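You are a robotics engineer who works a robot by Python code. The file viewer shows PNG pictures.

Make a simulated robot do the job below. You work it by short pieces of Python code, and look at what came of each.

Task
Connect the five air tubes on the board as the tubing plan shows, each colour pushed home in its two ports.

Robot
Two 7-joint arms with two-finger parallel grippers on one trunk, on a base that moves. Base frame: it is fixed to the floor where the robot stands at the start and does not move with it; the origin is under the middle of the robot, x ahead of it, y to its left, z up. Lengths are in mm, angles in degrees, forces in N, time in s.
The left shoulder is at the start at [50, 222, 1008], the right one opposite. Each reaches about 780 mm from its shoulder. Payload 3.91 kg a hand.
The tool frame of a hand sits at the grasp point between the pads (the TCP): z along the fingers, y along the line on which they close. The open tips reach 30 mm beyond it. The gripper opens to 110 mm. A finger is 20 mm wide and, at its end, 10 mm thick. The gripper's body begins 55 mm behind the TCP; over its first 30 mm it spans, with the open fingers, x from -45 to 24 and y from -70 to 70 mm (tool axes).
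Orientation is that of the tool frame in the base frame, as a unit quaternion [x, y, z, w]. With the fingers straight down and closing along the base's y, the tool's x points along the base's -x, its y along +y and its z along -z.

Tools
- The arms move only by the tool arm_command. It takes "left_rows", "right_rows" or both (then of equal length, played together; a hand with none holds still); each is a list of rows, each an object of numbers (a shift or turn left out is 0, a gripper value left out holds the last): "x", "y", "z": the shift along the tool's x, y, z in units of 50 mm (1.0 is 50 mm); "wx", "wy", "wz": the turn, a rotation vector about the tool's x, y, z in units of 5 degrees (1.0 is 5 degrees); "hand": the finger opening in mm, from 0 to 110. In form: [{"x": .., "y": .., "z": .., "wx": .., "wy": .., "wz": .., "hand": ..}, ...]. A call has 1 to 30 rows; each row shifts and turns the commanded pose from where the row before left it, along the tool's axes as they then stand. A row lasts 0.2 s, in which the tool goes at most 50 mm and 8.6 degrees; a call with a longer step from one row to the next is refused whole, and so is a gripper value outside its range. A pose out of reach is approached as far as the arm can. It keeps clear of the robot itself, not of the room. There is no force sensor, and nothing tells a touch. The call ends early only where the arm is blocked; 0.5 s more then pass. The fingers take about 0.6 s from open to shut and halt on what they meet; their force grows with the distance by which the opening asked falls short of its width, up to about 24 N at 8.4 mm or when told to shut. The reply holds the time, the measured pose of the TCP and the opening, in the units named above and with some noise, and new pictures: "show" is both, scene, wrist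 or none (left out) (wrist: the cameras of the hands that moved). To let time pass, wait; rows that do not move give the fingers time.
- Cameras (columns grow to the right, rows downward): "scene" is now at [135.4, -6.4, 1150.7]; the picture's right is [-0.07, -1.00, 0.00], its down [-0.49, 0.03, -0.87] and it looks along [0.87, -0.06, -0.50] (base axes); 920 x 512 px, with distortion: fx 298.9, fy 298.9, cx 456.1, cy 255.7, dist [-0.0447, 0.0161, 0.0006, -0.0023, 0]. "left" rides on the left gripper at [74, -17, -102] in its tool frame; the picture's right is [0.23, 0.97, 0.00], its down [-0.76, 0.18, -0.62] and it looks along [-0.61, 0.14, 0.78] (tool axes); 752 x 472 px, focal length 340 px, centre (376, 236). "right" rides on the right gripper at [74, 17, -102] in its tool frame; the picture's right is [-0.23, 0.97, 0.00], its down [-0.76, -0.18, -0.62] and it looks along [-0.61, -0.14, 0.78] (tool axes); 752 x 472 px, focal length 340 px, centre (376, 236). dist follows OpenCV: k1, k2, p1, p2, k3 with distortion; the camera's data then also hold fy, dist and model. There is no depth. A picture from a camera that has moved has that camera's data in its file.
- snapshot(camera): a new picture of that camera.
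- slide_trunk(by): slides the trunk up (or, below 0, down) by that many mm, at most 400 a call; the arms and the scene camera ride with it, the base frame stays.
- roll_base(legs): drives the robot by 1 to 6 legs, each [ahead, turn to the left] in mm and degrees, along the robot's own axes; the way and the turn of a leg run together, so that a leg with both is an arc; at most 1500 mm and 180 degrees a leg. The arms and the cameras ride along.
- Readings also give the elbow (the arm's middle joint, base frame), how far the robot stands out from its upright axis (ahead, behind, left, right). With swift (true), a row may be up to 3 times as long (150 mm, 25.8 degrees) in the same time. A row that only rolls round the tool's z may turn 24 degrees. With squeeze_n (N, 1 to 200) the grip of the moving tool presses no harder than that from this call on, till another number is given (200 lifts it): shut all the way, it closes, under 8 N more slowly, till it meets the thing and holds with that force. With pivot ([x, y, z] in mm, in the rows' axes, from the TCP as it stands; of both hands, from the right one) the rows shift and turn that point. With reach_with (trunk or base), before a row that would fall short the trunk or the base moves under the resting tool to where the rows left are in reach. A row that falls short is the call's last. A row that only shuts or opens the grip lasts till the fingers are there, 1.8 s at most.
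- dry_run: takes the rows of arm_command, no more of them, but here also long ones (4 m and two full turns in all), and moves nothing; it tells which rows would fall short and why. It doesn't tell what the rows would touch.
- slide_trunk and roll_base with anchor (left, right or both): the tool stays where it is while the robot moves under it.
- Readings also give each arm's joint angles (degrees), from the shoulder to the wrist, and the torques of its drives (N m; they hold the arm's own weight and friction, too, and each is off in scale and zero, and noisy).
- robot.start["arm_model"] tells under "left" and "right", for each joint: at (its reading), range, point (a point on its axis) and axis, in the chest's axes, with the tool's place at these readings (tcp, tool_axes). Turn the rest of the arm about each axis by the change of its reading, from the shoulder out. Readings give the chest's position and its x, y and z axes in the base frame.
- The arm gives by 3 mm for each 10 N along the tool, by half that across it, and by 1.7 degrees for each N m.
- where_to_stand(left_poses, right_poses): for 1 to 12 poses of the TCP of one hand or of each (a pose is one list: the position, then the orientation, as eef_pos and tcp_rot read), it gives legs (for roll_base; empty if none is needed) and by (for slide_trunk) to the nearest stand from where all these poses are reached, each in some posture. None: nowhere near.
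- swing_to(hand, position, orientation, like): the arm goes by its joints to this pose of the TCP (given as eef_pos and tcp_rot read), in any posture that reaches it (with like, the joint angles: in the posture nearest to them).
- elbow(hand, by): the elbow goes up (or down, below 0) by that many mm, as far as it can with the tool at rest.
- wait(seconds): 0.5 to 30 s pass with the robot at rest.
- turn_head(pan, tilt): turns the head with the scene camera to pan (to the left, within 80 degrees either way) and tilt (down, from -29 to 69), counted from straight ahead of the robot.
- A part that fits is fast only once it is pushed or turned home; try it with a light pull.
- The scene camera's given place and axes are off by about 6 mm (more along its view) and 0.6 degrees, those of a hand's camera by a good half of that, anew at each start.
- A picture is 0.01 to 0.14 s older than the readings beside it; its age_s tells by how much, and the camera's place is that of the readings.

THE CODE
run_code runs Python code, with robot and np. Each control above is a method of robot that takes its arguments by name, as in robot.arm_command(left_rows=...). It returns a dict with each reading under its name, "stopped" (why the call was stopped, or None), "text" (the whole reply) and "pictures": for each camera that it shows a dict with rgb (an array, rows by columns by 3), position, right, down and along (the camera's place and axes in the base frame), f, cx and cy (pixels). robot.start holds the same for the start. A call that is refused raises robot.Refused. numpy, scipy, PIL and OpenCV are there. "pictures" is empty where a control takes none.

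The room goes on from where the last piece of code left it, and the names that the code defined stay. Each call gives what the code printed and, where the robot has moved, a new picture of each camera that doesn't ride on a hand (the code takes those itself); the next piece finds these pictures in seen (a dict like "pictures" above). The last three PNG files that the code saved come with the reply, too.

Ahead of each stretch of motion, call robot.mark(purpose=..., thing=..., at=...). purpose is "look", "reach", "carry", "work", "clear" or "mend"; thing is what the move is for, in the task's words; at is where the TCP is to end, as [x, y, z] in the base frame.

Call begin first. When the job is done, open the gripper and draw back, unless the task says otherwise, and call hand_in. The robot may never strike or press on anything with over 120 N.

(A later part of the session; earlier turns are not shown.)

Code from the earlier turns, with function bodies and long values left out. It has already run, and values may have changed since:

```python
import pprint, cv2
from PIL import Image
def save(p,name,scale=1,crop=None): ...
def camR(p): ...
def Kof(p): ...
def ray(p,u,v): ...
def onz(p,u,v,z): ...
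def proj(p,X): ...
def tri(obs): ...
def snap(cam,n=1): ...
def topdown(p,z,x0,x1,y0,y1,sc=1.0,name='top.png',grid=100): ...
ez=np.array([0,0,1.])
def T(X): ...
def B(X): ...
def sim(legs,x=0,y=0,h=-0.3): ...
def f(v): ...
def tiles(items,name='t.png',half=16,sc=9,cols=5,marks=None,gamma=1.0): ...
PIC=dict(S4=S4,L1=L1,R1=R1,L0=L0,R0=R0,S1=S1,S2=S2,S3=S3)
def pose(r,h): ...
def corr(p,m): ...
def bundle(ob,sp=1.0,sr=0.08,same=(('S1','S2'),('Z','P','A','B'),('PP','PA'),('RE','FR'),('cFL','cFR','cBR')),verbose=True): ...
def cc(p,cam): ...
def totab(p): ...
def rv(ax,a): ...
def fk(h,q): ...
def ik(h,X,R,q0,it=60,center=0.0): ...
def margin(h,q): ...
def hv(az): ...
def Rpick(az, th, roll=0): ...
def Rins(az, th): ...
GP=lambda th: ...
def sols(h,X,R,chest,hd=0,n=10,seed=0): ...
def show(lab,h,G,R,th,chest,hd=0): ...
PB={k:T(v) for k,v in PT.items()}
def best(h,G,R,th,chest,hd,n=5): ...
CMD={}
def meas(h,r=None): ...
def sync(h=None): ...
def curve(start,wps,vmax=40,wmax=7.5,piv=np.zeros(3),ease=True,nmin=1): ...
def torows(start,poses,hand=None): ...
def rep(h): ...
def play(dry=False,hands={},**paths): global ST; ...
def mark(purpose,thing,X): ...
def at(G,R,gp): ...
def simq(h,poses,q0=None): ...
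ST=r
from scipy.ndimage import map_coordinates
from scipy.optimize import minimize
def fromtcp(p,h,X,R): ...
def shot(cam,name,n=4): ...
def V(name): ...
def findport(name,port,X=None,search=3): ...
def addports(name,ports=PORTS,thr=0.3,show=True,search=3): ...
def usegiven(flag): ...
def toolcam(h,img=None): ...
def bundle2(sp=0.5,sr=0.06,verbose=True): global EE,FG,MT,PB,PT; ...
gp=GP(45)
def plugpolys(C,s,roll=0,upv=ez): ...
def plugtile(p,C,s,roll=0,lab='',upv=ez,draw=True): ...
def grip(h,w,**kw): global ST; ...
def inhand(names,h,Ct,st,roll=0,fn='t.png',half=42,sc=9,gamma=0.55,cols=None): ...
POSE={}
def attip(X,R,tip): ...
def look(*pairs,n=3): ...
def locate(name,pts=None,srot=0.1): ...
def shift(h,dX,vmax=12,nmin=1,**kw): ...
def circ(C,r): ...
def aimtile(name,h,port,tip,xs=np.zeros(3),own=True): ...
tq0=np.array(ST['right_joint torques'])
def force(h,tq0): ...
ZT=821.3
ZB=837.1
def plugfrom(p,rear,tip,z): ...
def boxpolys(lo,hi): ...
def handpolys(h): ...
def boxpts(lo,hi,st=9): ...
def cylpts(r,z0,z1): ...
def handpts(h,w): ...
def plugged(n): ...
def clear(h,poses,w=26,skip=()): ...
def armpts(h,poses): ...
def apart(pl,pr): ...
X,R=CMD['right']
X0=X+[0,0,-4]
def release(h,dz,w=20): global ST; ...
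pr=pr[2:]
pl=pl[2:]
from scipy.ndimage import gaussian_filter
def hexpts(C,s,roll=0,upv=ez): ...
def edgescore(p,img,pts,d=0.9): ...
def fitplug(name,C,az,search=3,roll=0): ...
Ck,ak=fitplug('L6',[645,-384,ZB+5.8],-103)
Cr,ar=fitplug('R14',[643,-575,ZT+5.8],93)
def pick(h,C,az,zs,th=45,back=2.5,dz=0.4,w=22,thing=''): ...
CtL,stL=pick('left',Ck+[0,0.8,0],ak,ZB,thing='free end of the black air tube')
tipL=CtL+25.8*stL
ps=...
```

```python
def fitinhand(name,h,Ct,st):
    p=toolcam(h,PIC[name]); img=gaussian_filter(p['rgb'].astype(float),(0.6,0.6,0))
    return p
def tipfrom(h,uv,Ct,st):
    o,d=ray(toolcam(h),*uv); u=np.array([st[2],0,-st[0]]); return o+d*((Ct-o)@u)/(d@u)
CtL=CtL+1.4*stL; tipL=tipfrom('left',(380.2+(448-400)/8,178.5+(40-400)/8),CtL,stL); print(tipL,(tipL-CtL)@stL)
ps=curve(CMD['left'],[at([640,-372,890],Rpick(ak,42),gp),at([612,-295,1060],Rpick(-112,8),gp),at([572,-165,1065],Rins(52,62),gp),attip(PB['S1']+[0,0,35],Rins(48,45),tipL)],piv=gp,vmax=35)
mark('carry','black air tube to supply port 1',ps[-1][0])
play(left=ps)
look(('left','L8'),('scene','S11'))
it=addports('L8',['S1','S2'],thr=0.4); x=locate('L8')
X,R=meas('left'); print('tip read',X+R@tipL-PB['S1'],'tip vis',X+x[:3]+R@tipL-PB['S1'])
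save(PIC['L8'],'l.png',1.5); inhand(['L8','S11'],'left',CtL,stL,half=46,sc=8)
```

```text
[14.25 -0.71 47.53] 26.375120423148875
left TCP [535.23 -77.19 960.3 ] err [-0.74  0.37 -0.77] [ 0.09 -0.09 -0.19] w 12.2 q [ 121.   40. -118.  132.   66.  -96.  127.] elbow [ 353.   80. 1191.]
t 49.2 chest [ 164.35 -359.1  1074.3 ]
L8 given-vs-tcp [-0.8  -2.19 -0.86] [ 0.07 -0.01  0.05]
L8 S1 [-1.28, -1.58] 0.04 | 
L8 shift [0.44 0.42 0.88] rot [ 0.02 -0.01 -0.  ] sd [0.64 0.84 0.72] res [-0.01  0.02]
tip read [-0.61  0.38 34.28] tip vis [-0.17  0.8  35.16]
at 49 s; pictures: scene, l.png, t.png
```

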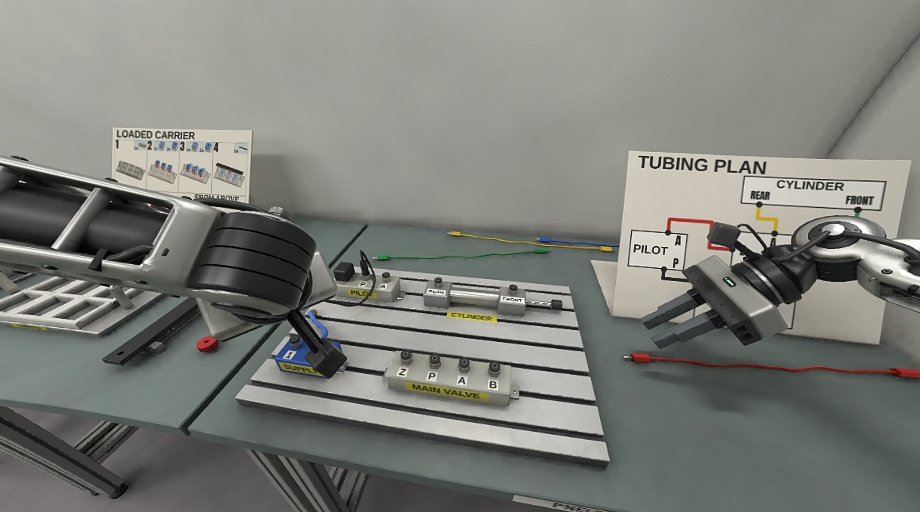

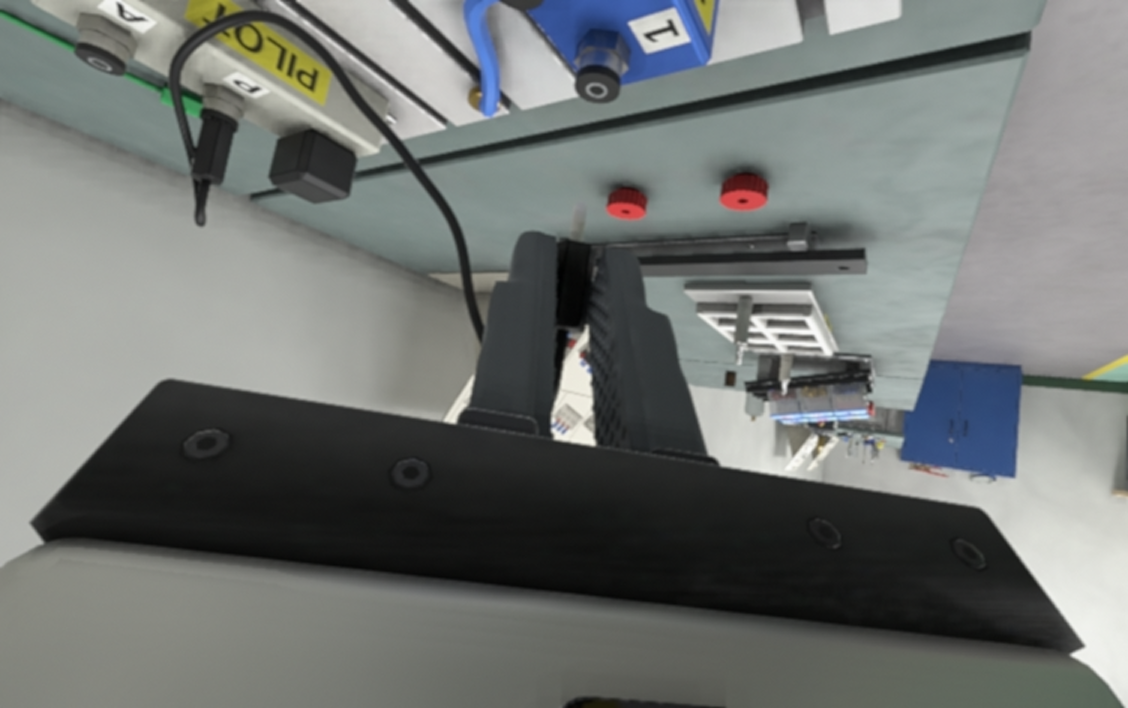

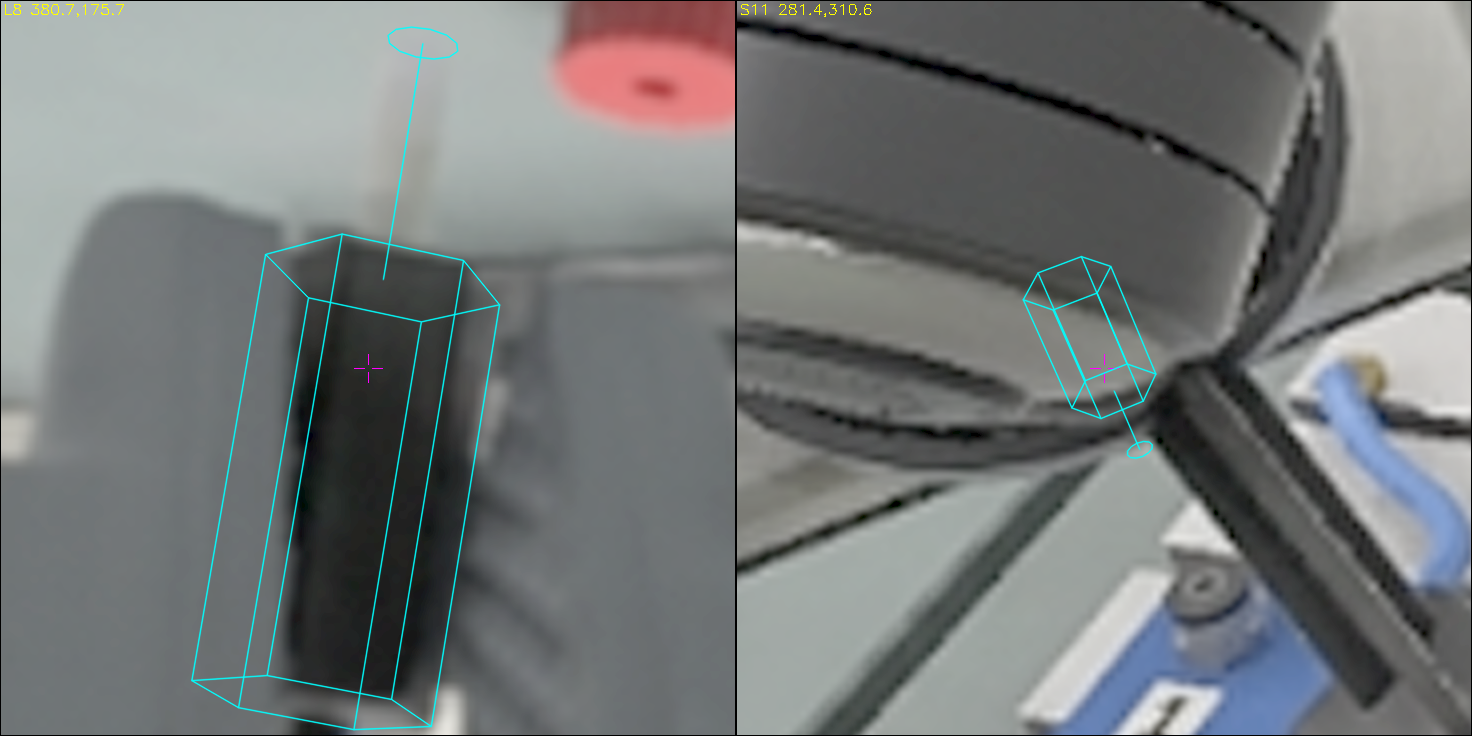

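```python
mark('carry','black air tube to supply port 1',CMD['left'][0]+[0,-0.7,-31])
shift('left',[0.1,-0.7,-31])
look(('left','L9'))
addports('L9',['S1','S2','PA'],thr=0.3)
bundle2(sp=0.8,sr=0.08)
x=locate('L9')
X,R=meas('left'); tipL=tipfrom('left',(380.2+(448-400)/8,178.5+(40-400)/8),CtL,stL); print(tipL,'tip read',X+R@tipL-PB['S1'],'tip vis',X+x[:3]+R@tipL-PB['S1'])
def circ(C,r): an=np.linspace(0,2*np.pi,25); return C+r*np.c_[np.cos(an),np.sin(an),0*an]
def aimtile(name,h,port,tip,xs=np.zeros(3)):
    p=V(name); X,R=POSE[name][h]; t=X+R@tip; P=PB[port]-xs
    return (p,*proj(p,P+[0,0,4]),name,[proj(p,circ(P,2.9)),proj(p,circ(P,7.0)),proj(p,[t+[0,0,13],t]),proj(p,np.r_[t[:2],P[2]])])
a=aimtile('L9','left','S1',tipL,x[:3]); tiles([a[:4],a],'t.png',32,10,2,gamma=0.8)
```

```text
left TCP [537.01 -79.04 929.4 ] err [ 0.94 -0.79 -0.67] [-0.04  0.04 -0.26] w 12.2 q [ 117.   39. -121.  132.   61.  -95.  131.] elbow [ 368.   75. 1176.]
t 50.6 chest [ 165.69 -359.96 1075.9 ]
L9 given-vs-tcp [-0.28  0.12 -0.12] [-0.04  0.06  0.  ]
L9 S1 [0.35, -1.15] 0.29 | L9 S2 [0.48, -0.76] 0.06 | L9 PA [-1.76, -1.46] 0.5 | 
cost 48.4 F [-0.27  0.54 -0.13]
[[ 2.42 -0.64  2.06  0.28  0.07  0.34]
 [-2.33  0.12  3.98 -0.29  0.06 -0.12]
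 [ 3.02 -0.07 -3.94 -0.04  0.11 -0.26]]
{'S4': 0.3, 'L1': 0.3, 'R1': 0.1, 'L0': 0.2, 'R0': 0.2, 'S1': 0.5, 'S2': 0.1, 'S3': 0.1, 'S5': 0.2, 'L2': 0.2, 'R2': 0.2, 'R6': 0.1, 'L3': 0.1, 'R8': 0.1, 'L4': 0.1, 'R9': 0.0, 'L5': 0.0, 'L6': 0.1, 'L8': 0.0, 'L9': 0.1, 'left': 0.7, 'right': 0.7}
{'L3': [-0.4, 0.1, 0.3], 'R8': [-0.6, -0.5, -0.3], 'L4': [0.4, -0.1, -0.2], 'R9': [-0.3, -0.0, -0.2], 'L5': [0.4, -0.0, -0.1], 'L6': [0.1, 0.4, -0.8], 'L8': [-0.3, 0.6, 0.3], 'L9': [0.7, 0.0, -0.1]}
{'S1': [552.4, -60.5, 882.0], 'S2': [552.4, -100.5, 882.0], 'Z': [552.5, -227.5, 882.0], 'P': [552.8, -267.4, 882.0], 'A': [552.6, -307.4, 882.0], 'B': [552.7, -347.5, 882.0], 'PP': [722.0, -95.5, 882.0], 'PA': [722.2, -135.2, 882.0], 'RE': [722.8, -235.1, 882.0], 'FR': [721.8, -370.1, 882.0], 'cFR': [477.7, -485.8, 836.6], 'ktip': [463.1, -508.4, 826.8], 'rtip': [641.2, -549.7, 827.4]}
L9 shift [-0.79  0.2  -0.02] rot [0.02 0.01 0.01] sd [0.44 0.4  0.39] res [-0.01  0.07  0.02 -0.05]
[14.22 -0.69 47.49] tip read [ 0.91 -1.59  3.78] tip vis [ 0.12 -1.38  3.76]
at 51 s; pictures: scene, t.png
```

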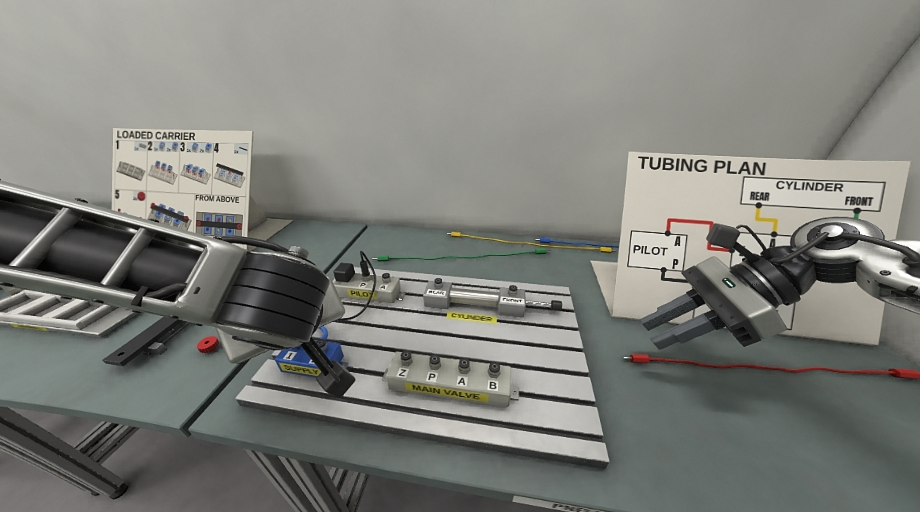

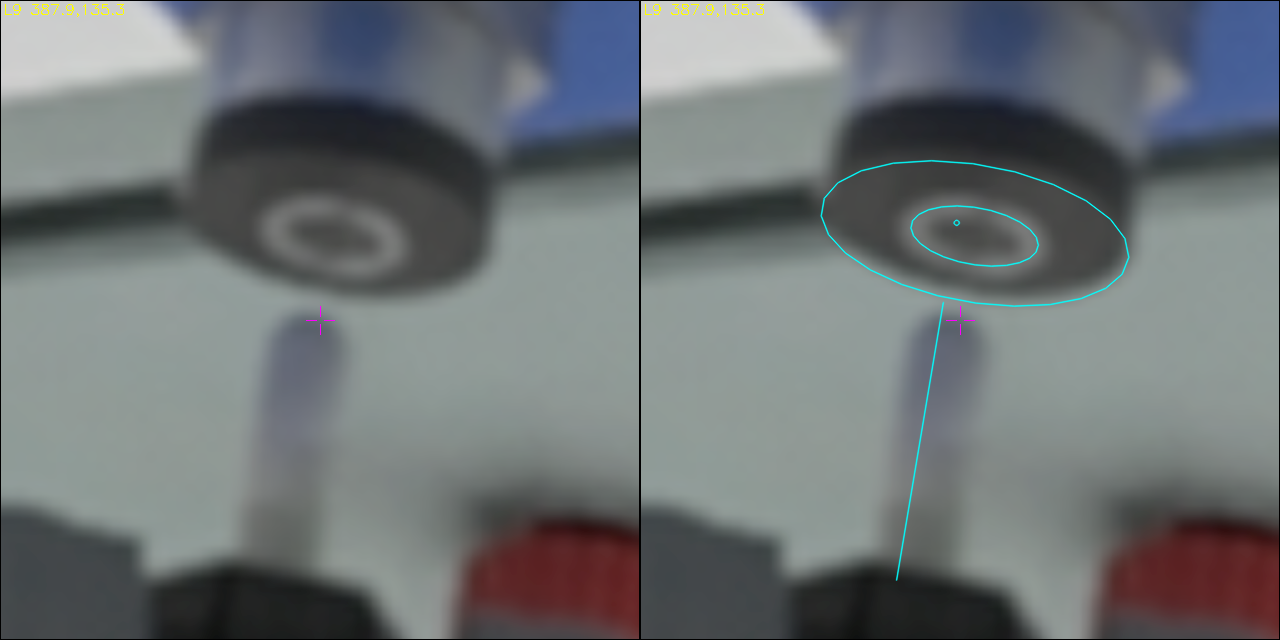

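```python
def aim(name,h,port,uv,Ct,st):
    x=locate(name); X,R=POSE[name][h]; tip=tipfrom(h,uv,Ct,st); e=X+x[:3]+R@tip-PB[port]; print('tip',tip,'len',((tip-Ct)@st).round(1),'offset',e); return tip,e
def insert(h,port,e,tip,name,thing,over=7.5):
    global tq0
    tq0=np.array(ST[h+'_joint torques']); X,R=CMD[h]; X1=X-np.r_[e[:2],0]
    zs=[-min(1.5,max(e[2]-2.5,0))]; zs+=list(np.linspace(zs[0],-(e[2]+13.6+over),9)[1:])
    ps=[(X1+[0,0,zs[0]],R)]+[(X1+[0,0,z],R) for z in zs]
    mark('work',thing,ps[-1][0]); play(**{h:ps}); look((h,name))
    X,R=meas(h); print('tip read',X+R@tip-PB[port],'F',force(h,tq0))
def tug(h,port,tip,name,thing,dz=11.5):
    mark('work',thing+', light pull',CMD[h][0]+[0,0,dz]); shift(h,[0,0,dz],vmax=4); look((h,name))
    X,R=meas(h); print('tip read',X+R@tip-PB[port],'F',force(h,tq0))
tipL,e=aim('L9','left','S1',(387.2,134.5),CtL,stL)
insert('left','S1',e,tipL,'L10','black air tube into supply port 1')
tiles([(PIC[k],384,165,k) for k in ['L9','L10']],'t.png',50,7,2,gamma=0.55)
```

```text
L9 shift [-0.79  0.2  -0.02] rot [0.02 0.01 0.01] sd [0.44 0.4  0.39] res [-0.01  0.07  0.02 -0.05]
tip [13.97 -0.17 47.25] len 26.0 offset [-0.26 -1.03  4.11]
left TCP [535.99 -77.67 910.  ] err [-0.34 -0.45  5.14] [ 0.6  -0.73  0.08] w 12.1 q [ 114.   38. -123.  132.   57.  -95.  133.] elbow [ 368.   73. 1164.]
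t 52.8 chest [ 164.02 -360.91 1075.8 ]
L10 given-vs-tcp [-0.67 -0.59  0.84] [ 0.19 -0.13 -0.04]
tip read [ -0.02   0.71 -14.85] F [ -0.27  -0.56 -16.71]
at 53 s; pictures: scene, t.png
```

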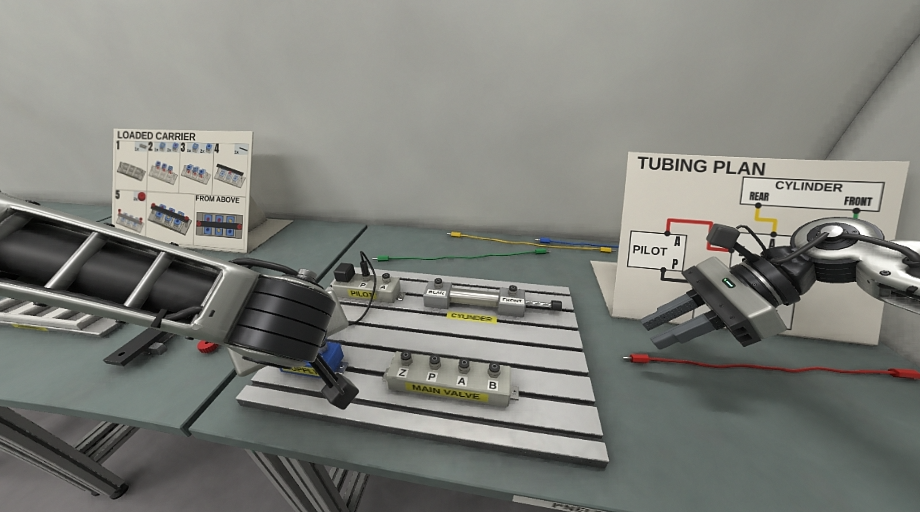

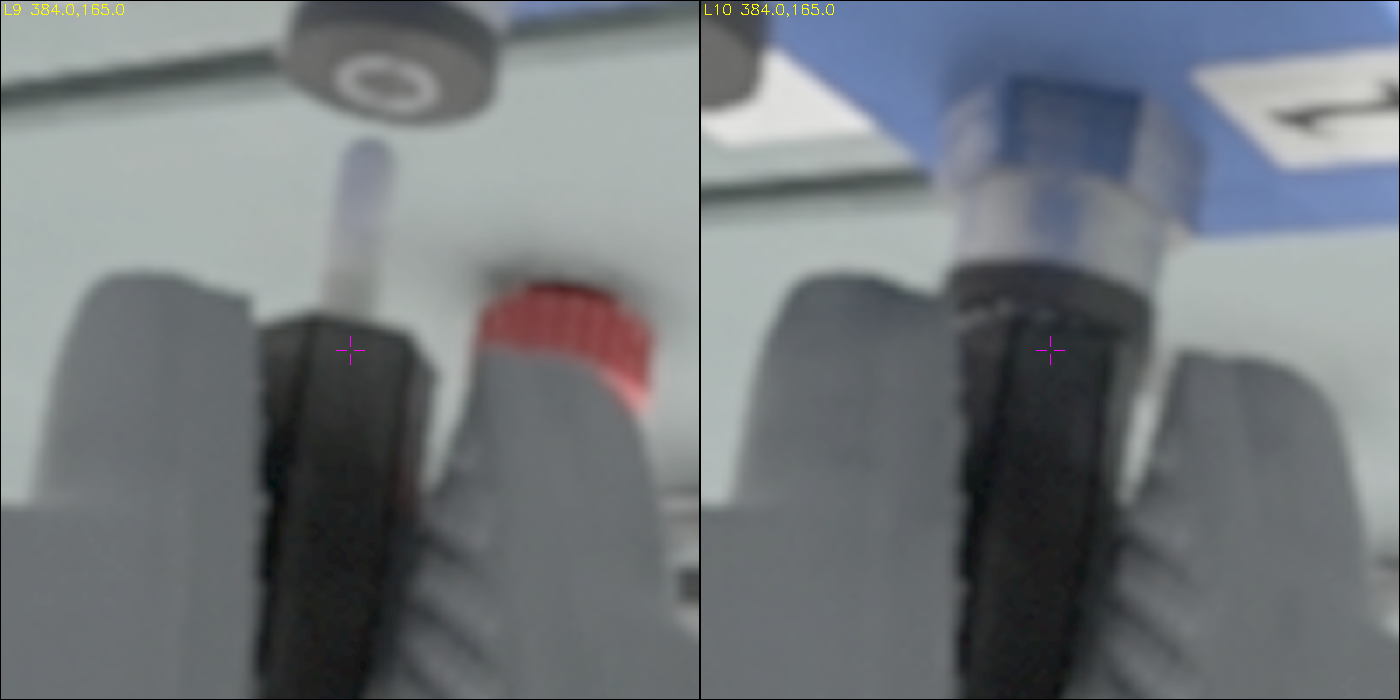

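```python
tug('left','S1',tipL,'L11','black air tube at supply port 1',dz=9)
tiles([(PIC[k],384,160,k) for k in ['L10','L11']],'t.png',34,8,2,gamma=0.5)
```

```text
left TCP [536.9  -77.55 912.  ] err [ 0.57 -0.33 -1.86] [-0.16  0.13 -0.27] w 12.1 q [ 115.   38. -123.  132.   58.  -94.  132.] elbow [ 370.   72. 1171.]
t 53.8 chest [ 165.66 -359.83 1077.4 ]
L11 given-vs-tcp [ 1.49  0.07 -0.43] [ 0.03 -0.08 -0.21]
tip read [  0.35   0.17 -13.33] F [-4.08 -0.38  5.71]
at 54 s; pictures: scene, t.png
```

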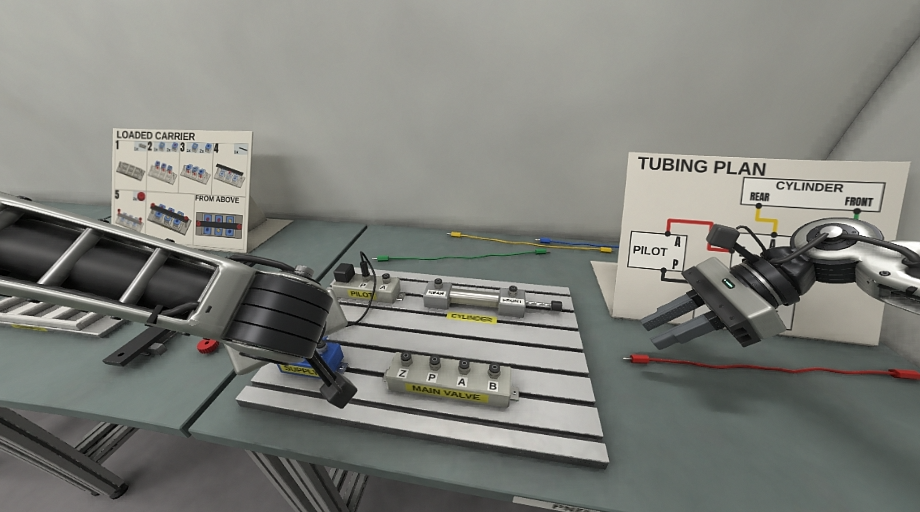

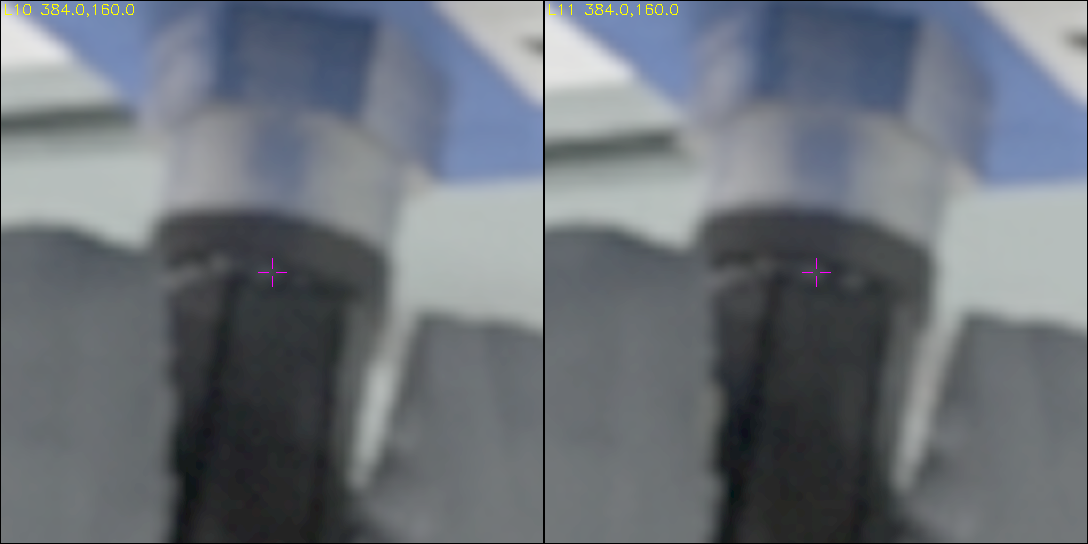

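```python
plugged('S1'); ZT=821.1; ZB=836.8
X,R=CMD['left']; mark('clear','black air tube at supply port 1',X-45*R[:,2])
release('left',-2.2)
X0,R=CMD['left']
pl=curve((X0,R),[(X0-40*R[:,2]+[0,0,12],R),at([560,-40,1030],Rins(68,85),gp),at([600,0,1020],Rpick(-100,25),gp)],piv=gp,vmax=40)
print(simq('left',pl)[::3]); clear('left',pl,20)
play(left=pl,hands={'left':[None]*4+[26]*(len(pl)-4)})
CtR,stR=pick('right',Cr,ar,ZT,thing='red air tube')
look(('right','R15'),('scene','S12')); inhand(['R15'],'right',CtR,stR,half=50,sc=8)
tipR=CtR+25.8*stR
ps=curve(CMD['right'],[at([642,-568,880],Rpick(ar+3,42),gp),at([625,-480,1070],Rpick(150,5),gp),at([612,-375,1130],Rins(20,65),gp),at([618,-265,1060],Rins(38,50),gp),at([672,-178,985],Rins(45,45),gp),attip(PB['PA']+[0,0,35],Rins(45,45),tipR)],piv=gp,vmax=35)
print(len(ps));print(simq('right',ps)[::3]); clear('right',ps); apart([CMD['left']],ps); play(dry=True,right=ps);
```

```text
left TCP [535.16 -78.21 911.  ] err [-1.17 -0.99 -0.66] [-0.19  0.08 -0.12] w 19.8 q [ 114.   38. -123.  132.   58.  -94.  132.] elbow [ 370.   72. 1171.]
[[ 113   38 -119  133   60  -97  132   11    0    0  372   75 1166]
 [ 127   42 -111  126   85  -97  122   18    0    0  334   82 1212]
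 [ 129   46 -108  108  103  -97  110   18    0    0  316   95 1210]
 [ 124   48 -106   90  116  -99  103   16    0    0  318  105 1191]
 [ 114   49 -101   71  125 -101   95   14    0    0  331  109 1161]]
left clear {'body': [(78.9, 'S2', 0), (79.0, 'plugS1', 0), (80.7, 'supply', 0)], 'fing': [(3.6, 'plugS1', 0), (13.6, 'S2', 0), (17.4, 'S1', 0)]}
left TCP [ 601.15    3.84 1045.5 ] err [ 0.17 -1.74 -0.28] [ 0.01 -0.23  0.07] w 26.2 q [ 112.   49.  -99.   68.  126. -101.   94.] elbow [ 337.  107. 1153.]
t 57.9 chest [ 165.84 -360.3  1076.3 ]
right clear {'body': [(37.3, 'card0', 0), (39.4, 'card1', 0), (46.2, 'table', 0)], 'fing': [(0.2, 'table', 0), (62.9, 'card0', 0), (72.9, 'card1', 0)]}
right TCP [ 646.8  -590.87  850.3 ] err [-0.02  0.05  0.52] [0.03 0.03 0.11] w 22.3 q [ 68.  73. -79.  89. -51.  69. -83.] elbow [ 396. -828. 1038.]
t 59.2 chest [ 165.98 -360.26 1076.3 ]
right TCP [ 646.83 -591.01  850.2 ] err [ 0.01 -0.09  0.42] [-0.08  0.01 -0.  ] w 12.3 q [ 68.  73. -79.  89. -51.  69. -83.] elbow [ 396. -828. 1038.]
corner above surface 0.7951946545032342
R15 given-vs-tcp [ 1.38  1.59 -0.5 ] [ 0.08 -0.03 -0.11]
30
[[  69   73  -79   90  -52   70  -81   45    0    0  397 -830 1044]
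 [  84   69  -76   94  -58   86  -70   29    0    0  422 -816 1067]
 [ 103   57  -83   91  -60  100  -72   15    0    0  466 -775 1119]
 [ 121   45  -98   89  -58  103  -84   12    0    0  477 -732 1190]
 [ 132   37 -105   91  -58  101  -99   14    0    0  468 -698 1239]
 [ 136   33 -103   95  -62   97 -111   18    0    0  457 -685 1261]
 [ 135   33  -96  101  -70   89 -120   26    0    0  460 -683 1259]
 [ 126   29  -93  110  -87   74 -119   34    0    0  491 -660 1233]
 [ 115   21  -97  107 -106   61 -117   37    0    0  524 -613 1193]
 [ 105   10 -101   88 -111   51 -124   33    0    0  542 -552 1149]]
right clear {'body': [(43.4, 'card1', 0), (48.4, 'card0', 0), (51.0, 'card2', 0)], 'fing': [(13.6, 'table', 0), (32.5, 'plugPP', 29), (49.4, 'PA', 29)]}
apart [566 553 536 512 481 454 430 409 391 376 365 359 355 344 336 328 315 303 291 275 254 235 220 200 174 154 140 128 113 108]
DRY 30 every row is in reach
at 60 s; pictures: scene, t.png
```

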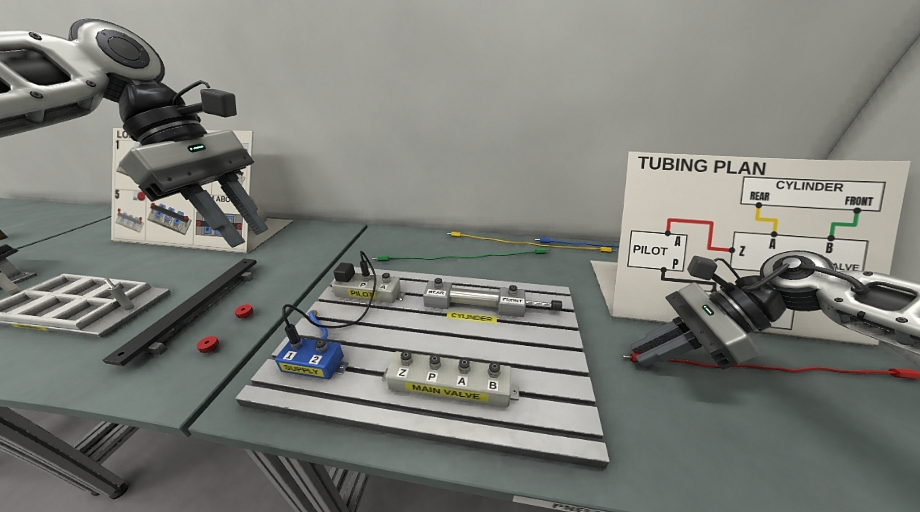

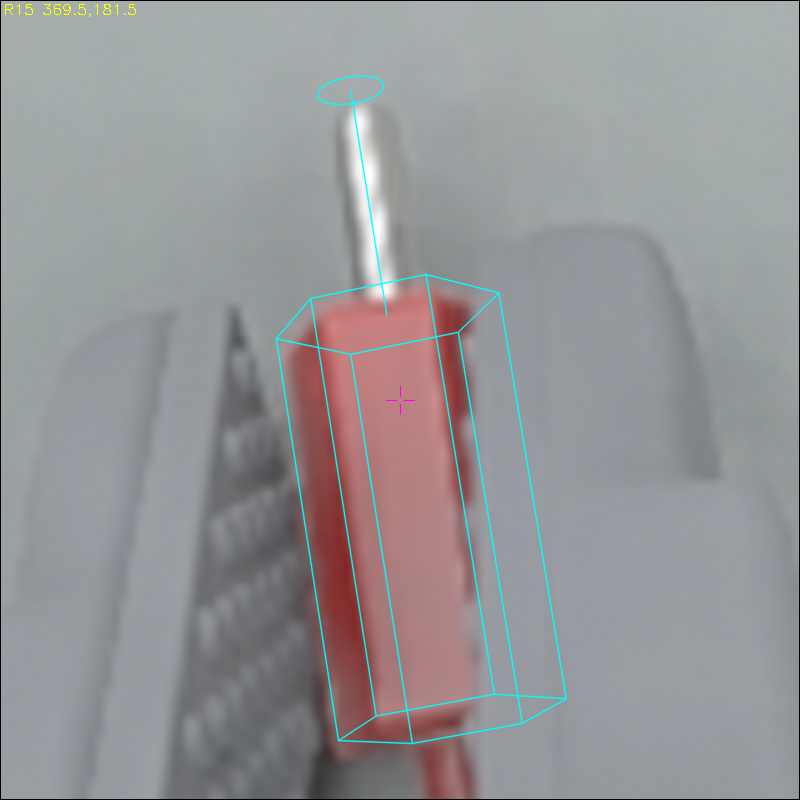

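```python
CtR=CtR-0.6*stR; tipR=tipfrom('right',(369.5+(364-400)/8,181.5+(99-400)/8),CtR,stR); print(tipR,(tipR-CtR)@stR)
ps=curve(CMD['right'],[at([642,-568,880],Rpick(ar+3,42),gp),at([625,-480,1070],Rpick(150,5),gp),at([612,-375,1130],Rins(20,65),gp),at([618,-265,1060],Rins(40,50),gp),at([672,-178,985],Rins(50,45),gp),attip(PB['PA']+[0,0,30],Rins(52,45),tipR)],piv=gp,vmax=36)
print(len(ps))
mark('carry','red air tube to pilot port A',ps[-1][0])
play(right=ps)
look(('right','R16'),('scene','S13'),('left','L12'))
addports('R16',['PA'],thr=0.3); x=locate('R16')
X,R=meas('right'); print('tip read',X+R@tipR-PB['PA'],'tip vis',X+x[:3]+R@tipR-PB['PA'])
save(PIC['R16'],'r.png',1.5); save(PIC['L12'],'l.png',1.5); inhand(['R16'],'right',CtR,stR,half=46,sc=8)
```

```text
[13.12  0.71 46.04] 25.67048386711906
30
right TCP [ 707.65 -155.68  954.6 ] err [-0.79 -1.68  0.8 ] [-0.2  -0.03  0.33] w 0.0 q [  98.    7.  -98.   76. -106.   46. -143.] elbow [ 545. -537. 1112.]
t 66.3 chest [ 165.78 -360.38 1076.  ]
R16 given-vs-tcp [-1.99  1.01 -0.9 ] [0.03 0.01 0.02]
L12 given-vs-tcp [ 0.21 -0.07  1.1 ] [ 0.13 -0.14 -0.03]
R16 PA [-0.38, -1.8] 0.07 | 
R16 shift [-0.38  0.94  0.64] rot [ 0.02 -0.    0.02] sd [0.77 0.76 0.68] res [0.02 0.01]
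tip read [-0.88 -1.74 30.74] tip vis [-1.26 -0.8  31.37]
at 66 s; pictures: scene, r.png, l.png, t.png
```

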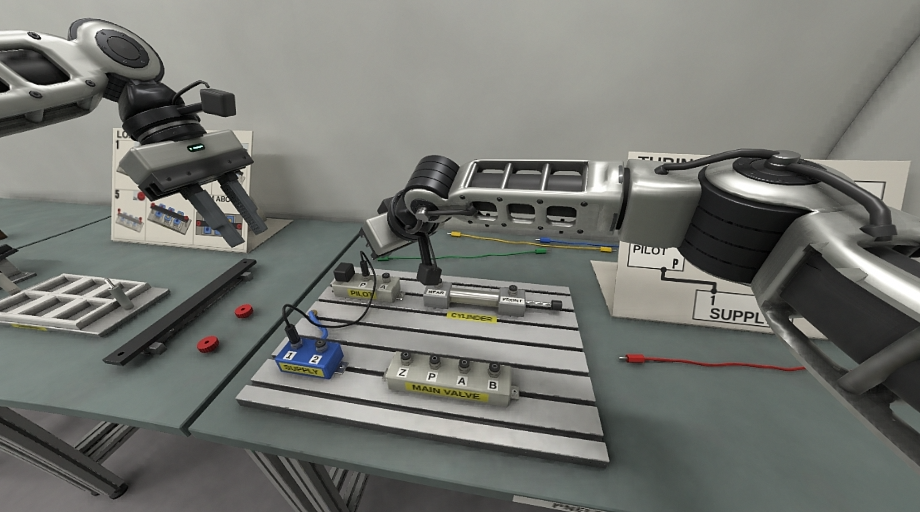

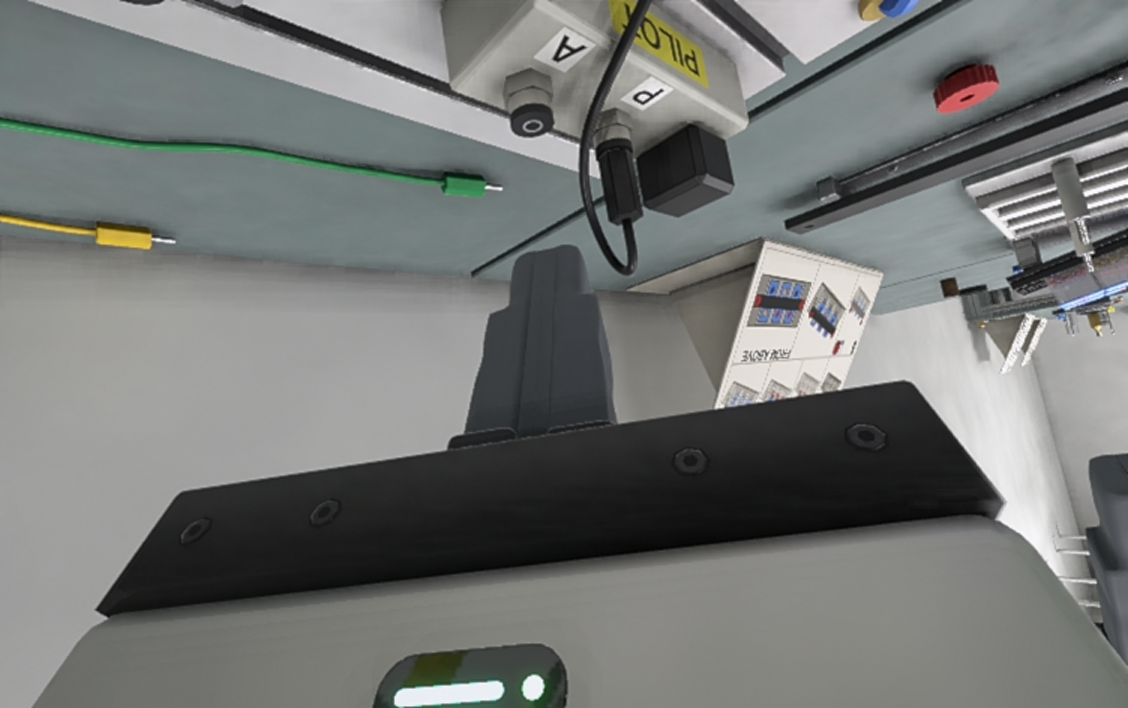

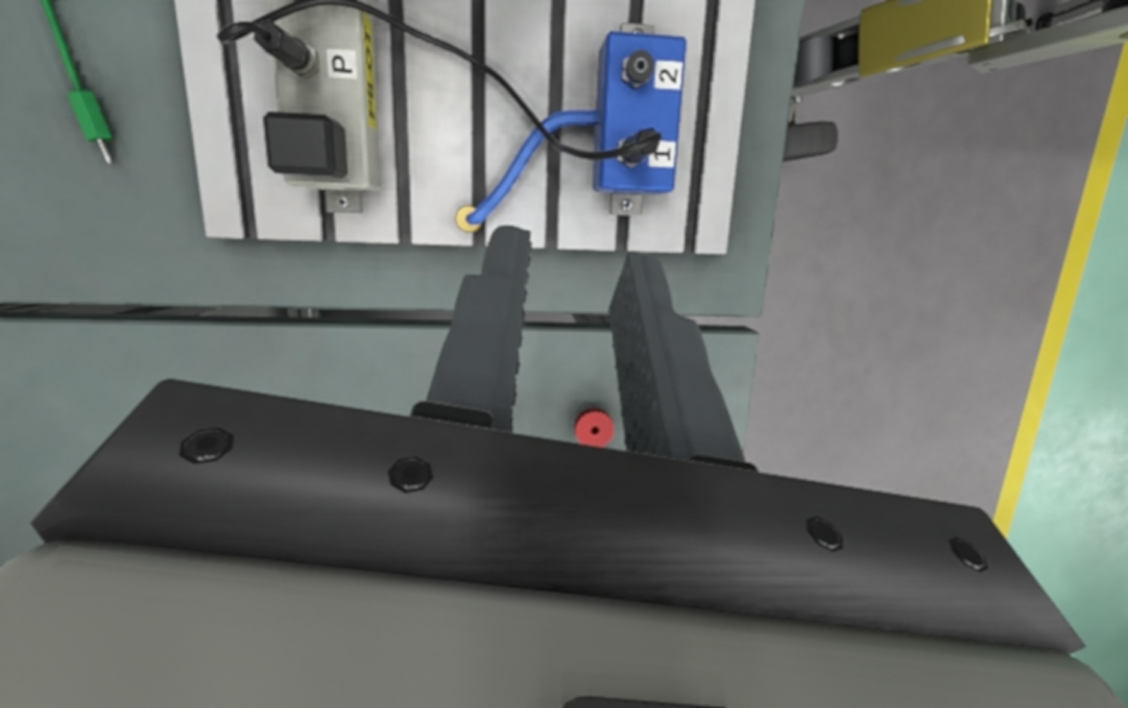

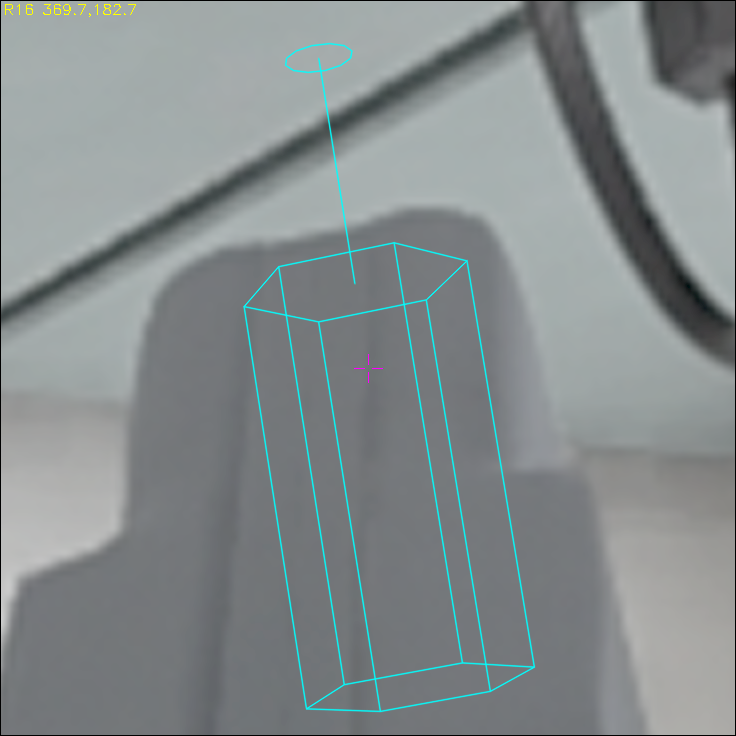

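```python
look(('scene','S14'),n=6)
a=topdown(V('S10'),827,590,730,-1010,-520,3,None,50);b=topdown(V('S14'),827,590,730,-1010,-520,3,None,50);c=topdown(V('S4'),827,590,730,-1010,-520,3,None,50)
Image.fromarray(np.vstack([c,a,b])).save('t.png')
save(PIC['S3'],'t2.png',10,(240,90,320,140))
```

```text
at 66 s; pictures: t.png, t2.png
```

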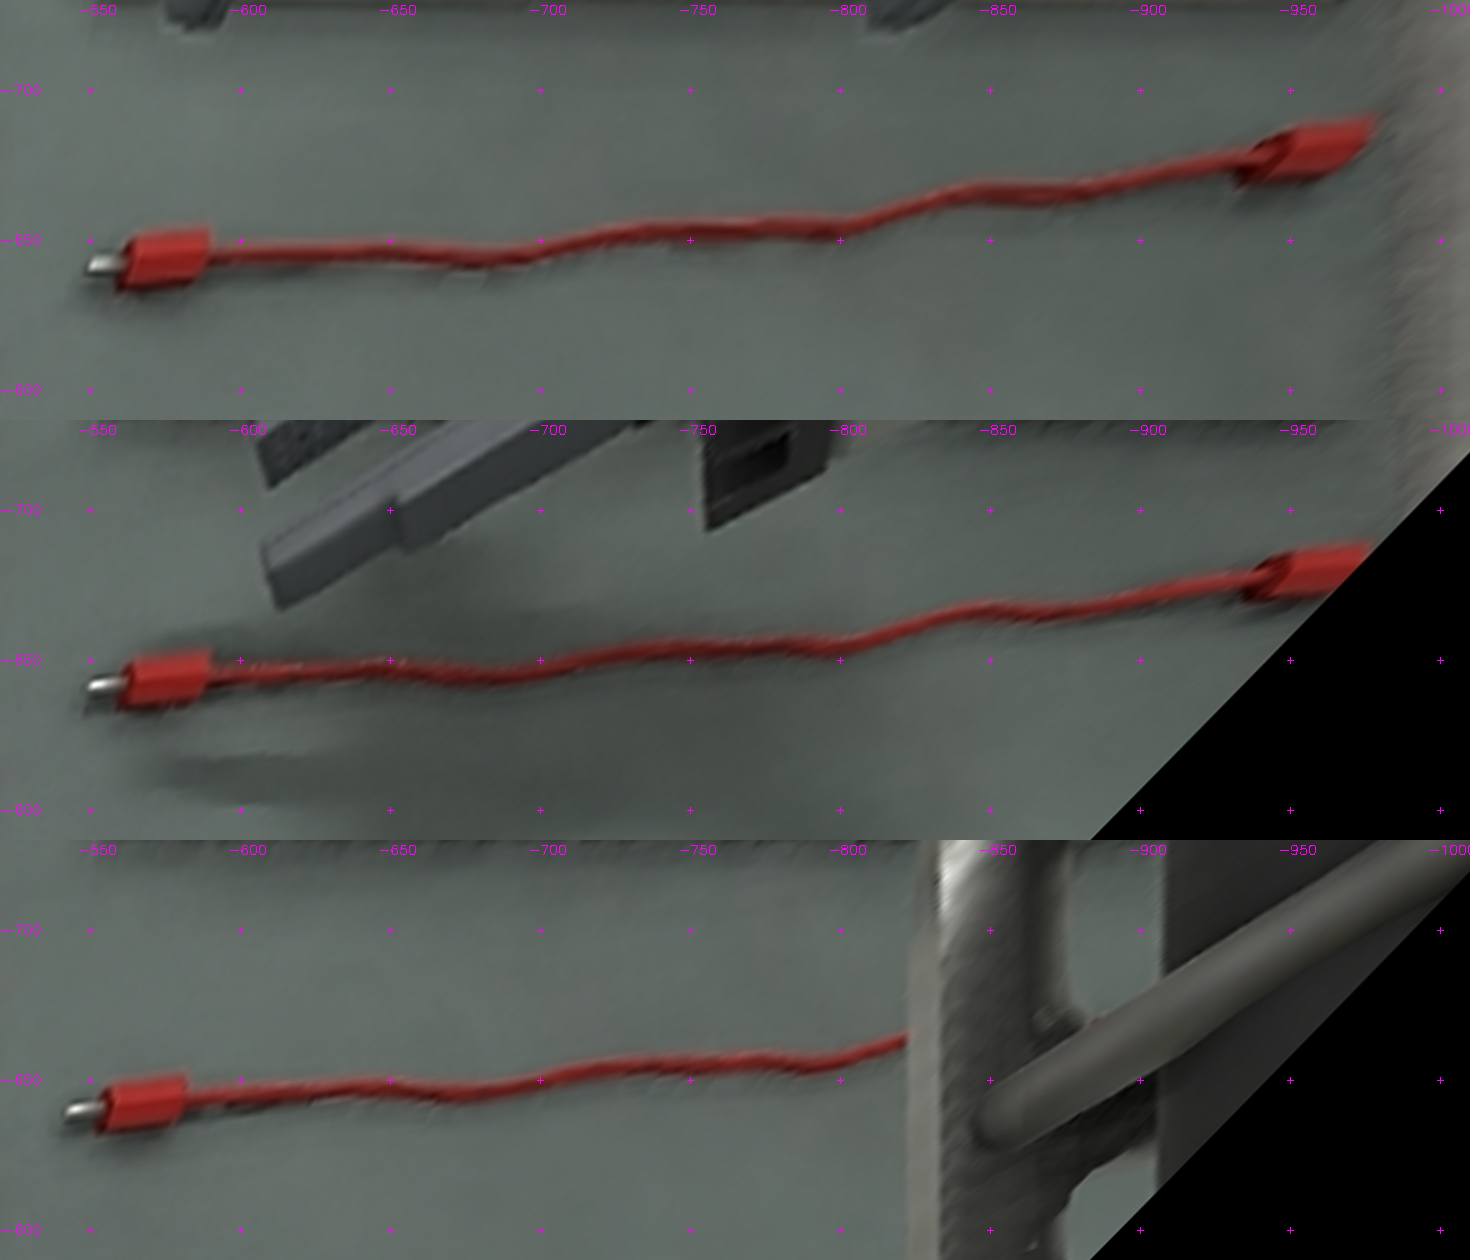

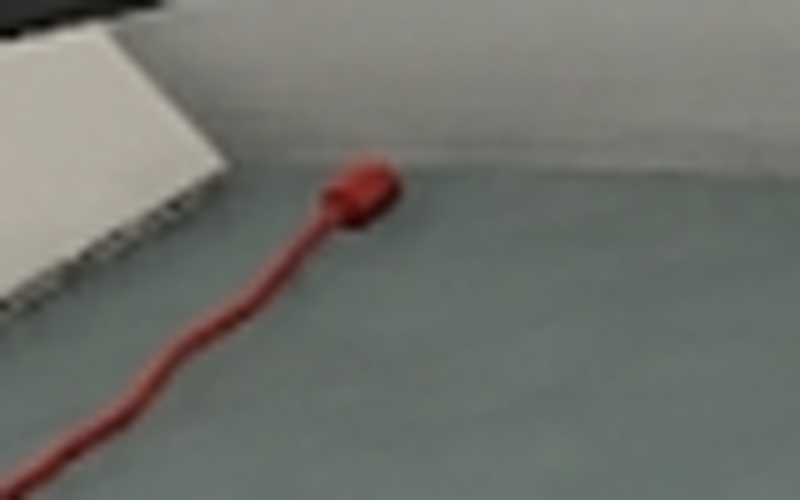

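```python
Cr,ar=fitplug('S14',[644.5,-567,ZT+5.8],95)
X0,R=CMD['right']
ps=curve(CMD['right'],[at([665,-230,985],Rins(30,65),gp),at([650,-380,985],Rpick(160,0),gp),at(np.r_[(Cr-2.5*hv(ar))[:2],ZT+56],Rpick(95.5,45),gp)],piv=gp,vmax=40)
print(len(ps)); clear('right',ps)
mark('mend','red air tube',ps[-1][0])
play(right=ps,hands={'right':26})
look(('right','R17'),('scene','S15'))
Cr,ar=fitplug('R17',Cr,95.5)
tiles([plugtile(V('R17'),Cr,hv(ar))],'t.png',42,8,1,gamma=0.6)
a=topdown(V('S10'),827,590,730,-1010,-520,3,None,50);b=topdown(V('S15'),827,590,730,-1010,-520,3,None,50)
Image.fromarray(np.vstack([a,b])).save('t2.png')
```

```text
S14 C [ 641.88 -566.61  826.9 ] az 98.6 score 7.2
24
right clear {'body': [(63.5, 'card2', 23), (68.0, 'card3', 23), (68.5, 'card1', 23)], 'fing': [(42.7, 'plugPP', 0), (49.8, 'table', 23), (51.7, 'PA', 0)]}
right TCP [ 644.23 -585.42  901.5 ] err [ 0.62 -2.27  2.12] [ 0.   -0.13  0.06] w 26.0 q [ 90.  75. -98.  93. -46.  69. -80.] elbow [ 397. -834. 1075.]
t 71.5 chest [ 165.89 -360.21 1076.  ]
R17 given-vs-tcp [0.77 0.39 1.46] [ 0.09 -0.15 -0.08]
R17 C [ 643.73 -567.51  826.9 ] az 95.4 score 7.2
at 71 s; pictures: scene, t.png, t2.png
```

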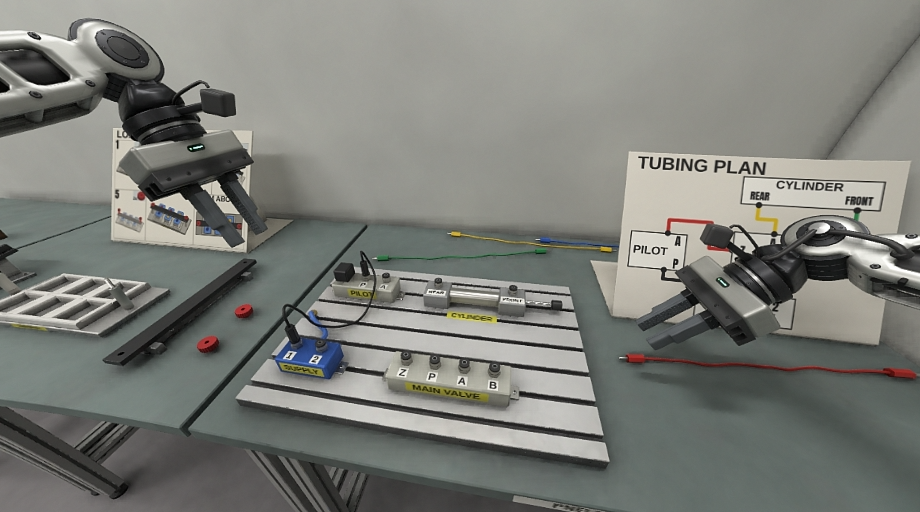

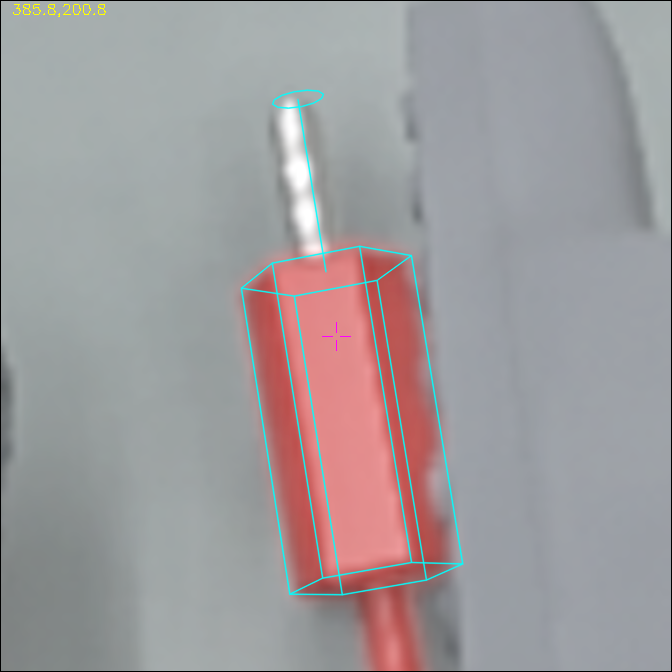

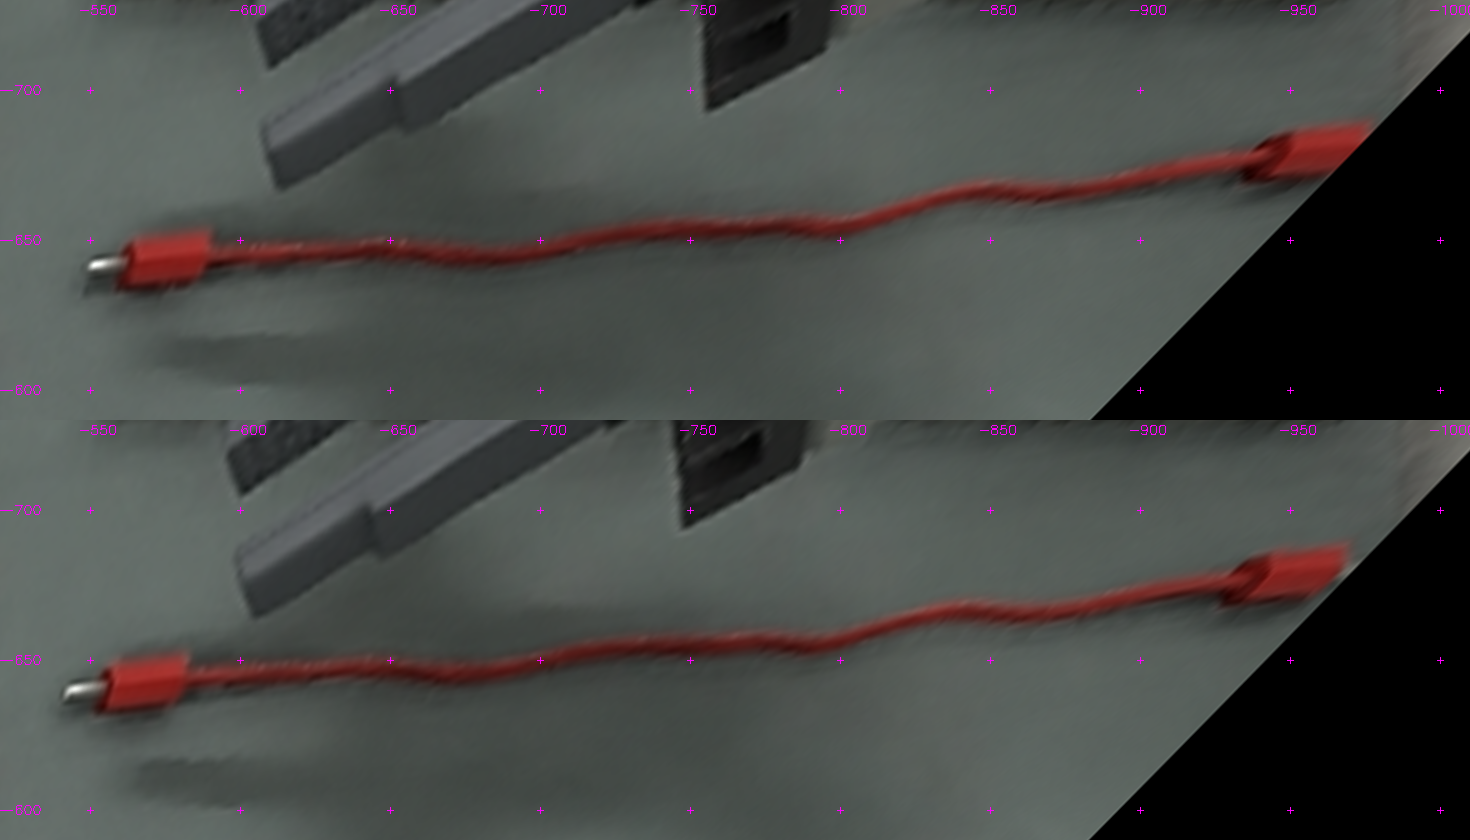

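```python
def down(h,C,az,zs,th=45,back=2.5,dz=-1.5,w=22,thing='',purpose='reach'):
    g=GP(th); tgt=at(np.r_[(np.array(C)-back*hv(az))[:2],zs+6+dz],Rpick(az,th),g); t0=np.array(ST[h+'_joint torques'])
    ps=curve(CMD[h],[tgt],vmax=18,piv=g); mark(purpose,thing,tgt[0]); clear(h,ps[-1:],w)
    play(**{h:ps},hands={h:w}); X,R=meas(h); print('corner above surface',((X+R@[-10,0,30])[2]-zs).round(2),'F',force(h,t0))
down('right',Cr,ar,ZT,thing='red air tube',purpose='mend')
look(('right','R18'))
tiles([(PIC['R18'],366,195,'R18')],'t.png',60,6,1,gamma=0.6)
```

```text
right clear {'body': [(37.4, 'card0', 0), (41.1, 'card1', 0), (44.3, 'table', 0)], 'fing': [(-1.7, 'table', 0), (64.3, 'card0', 0), (67.9, 'board', 0)]}
right TCP [ 647.2 -583.4  849.5] err [1.9  0.67 1.62] [-0.03 -0.08  0.3 ] w 21.9 q [  85.   72. -102.   90.  -44.   64.  -86.] elbow [ 403. -826. 1065.]
t 72.9 chest [ 164.41 -359.74 1075.8 ]
corner above surface 0.11 F [-0.29 -0.47  0.17]
R18 given-vs-tcp [-1.37 -0.15 -1.53] [ 0.09 -0.1  -0.03]
at 73 s; pictures: scene, t.png
```

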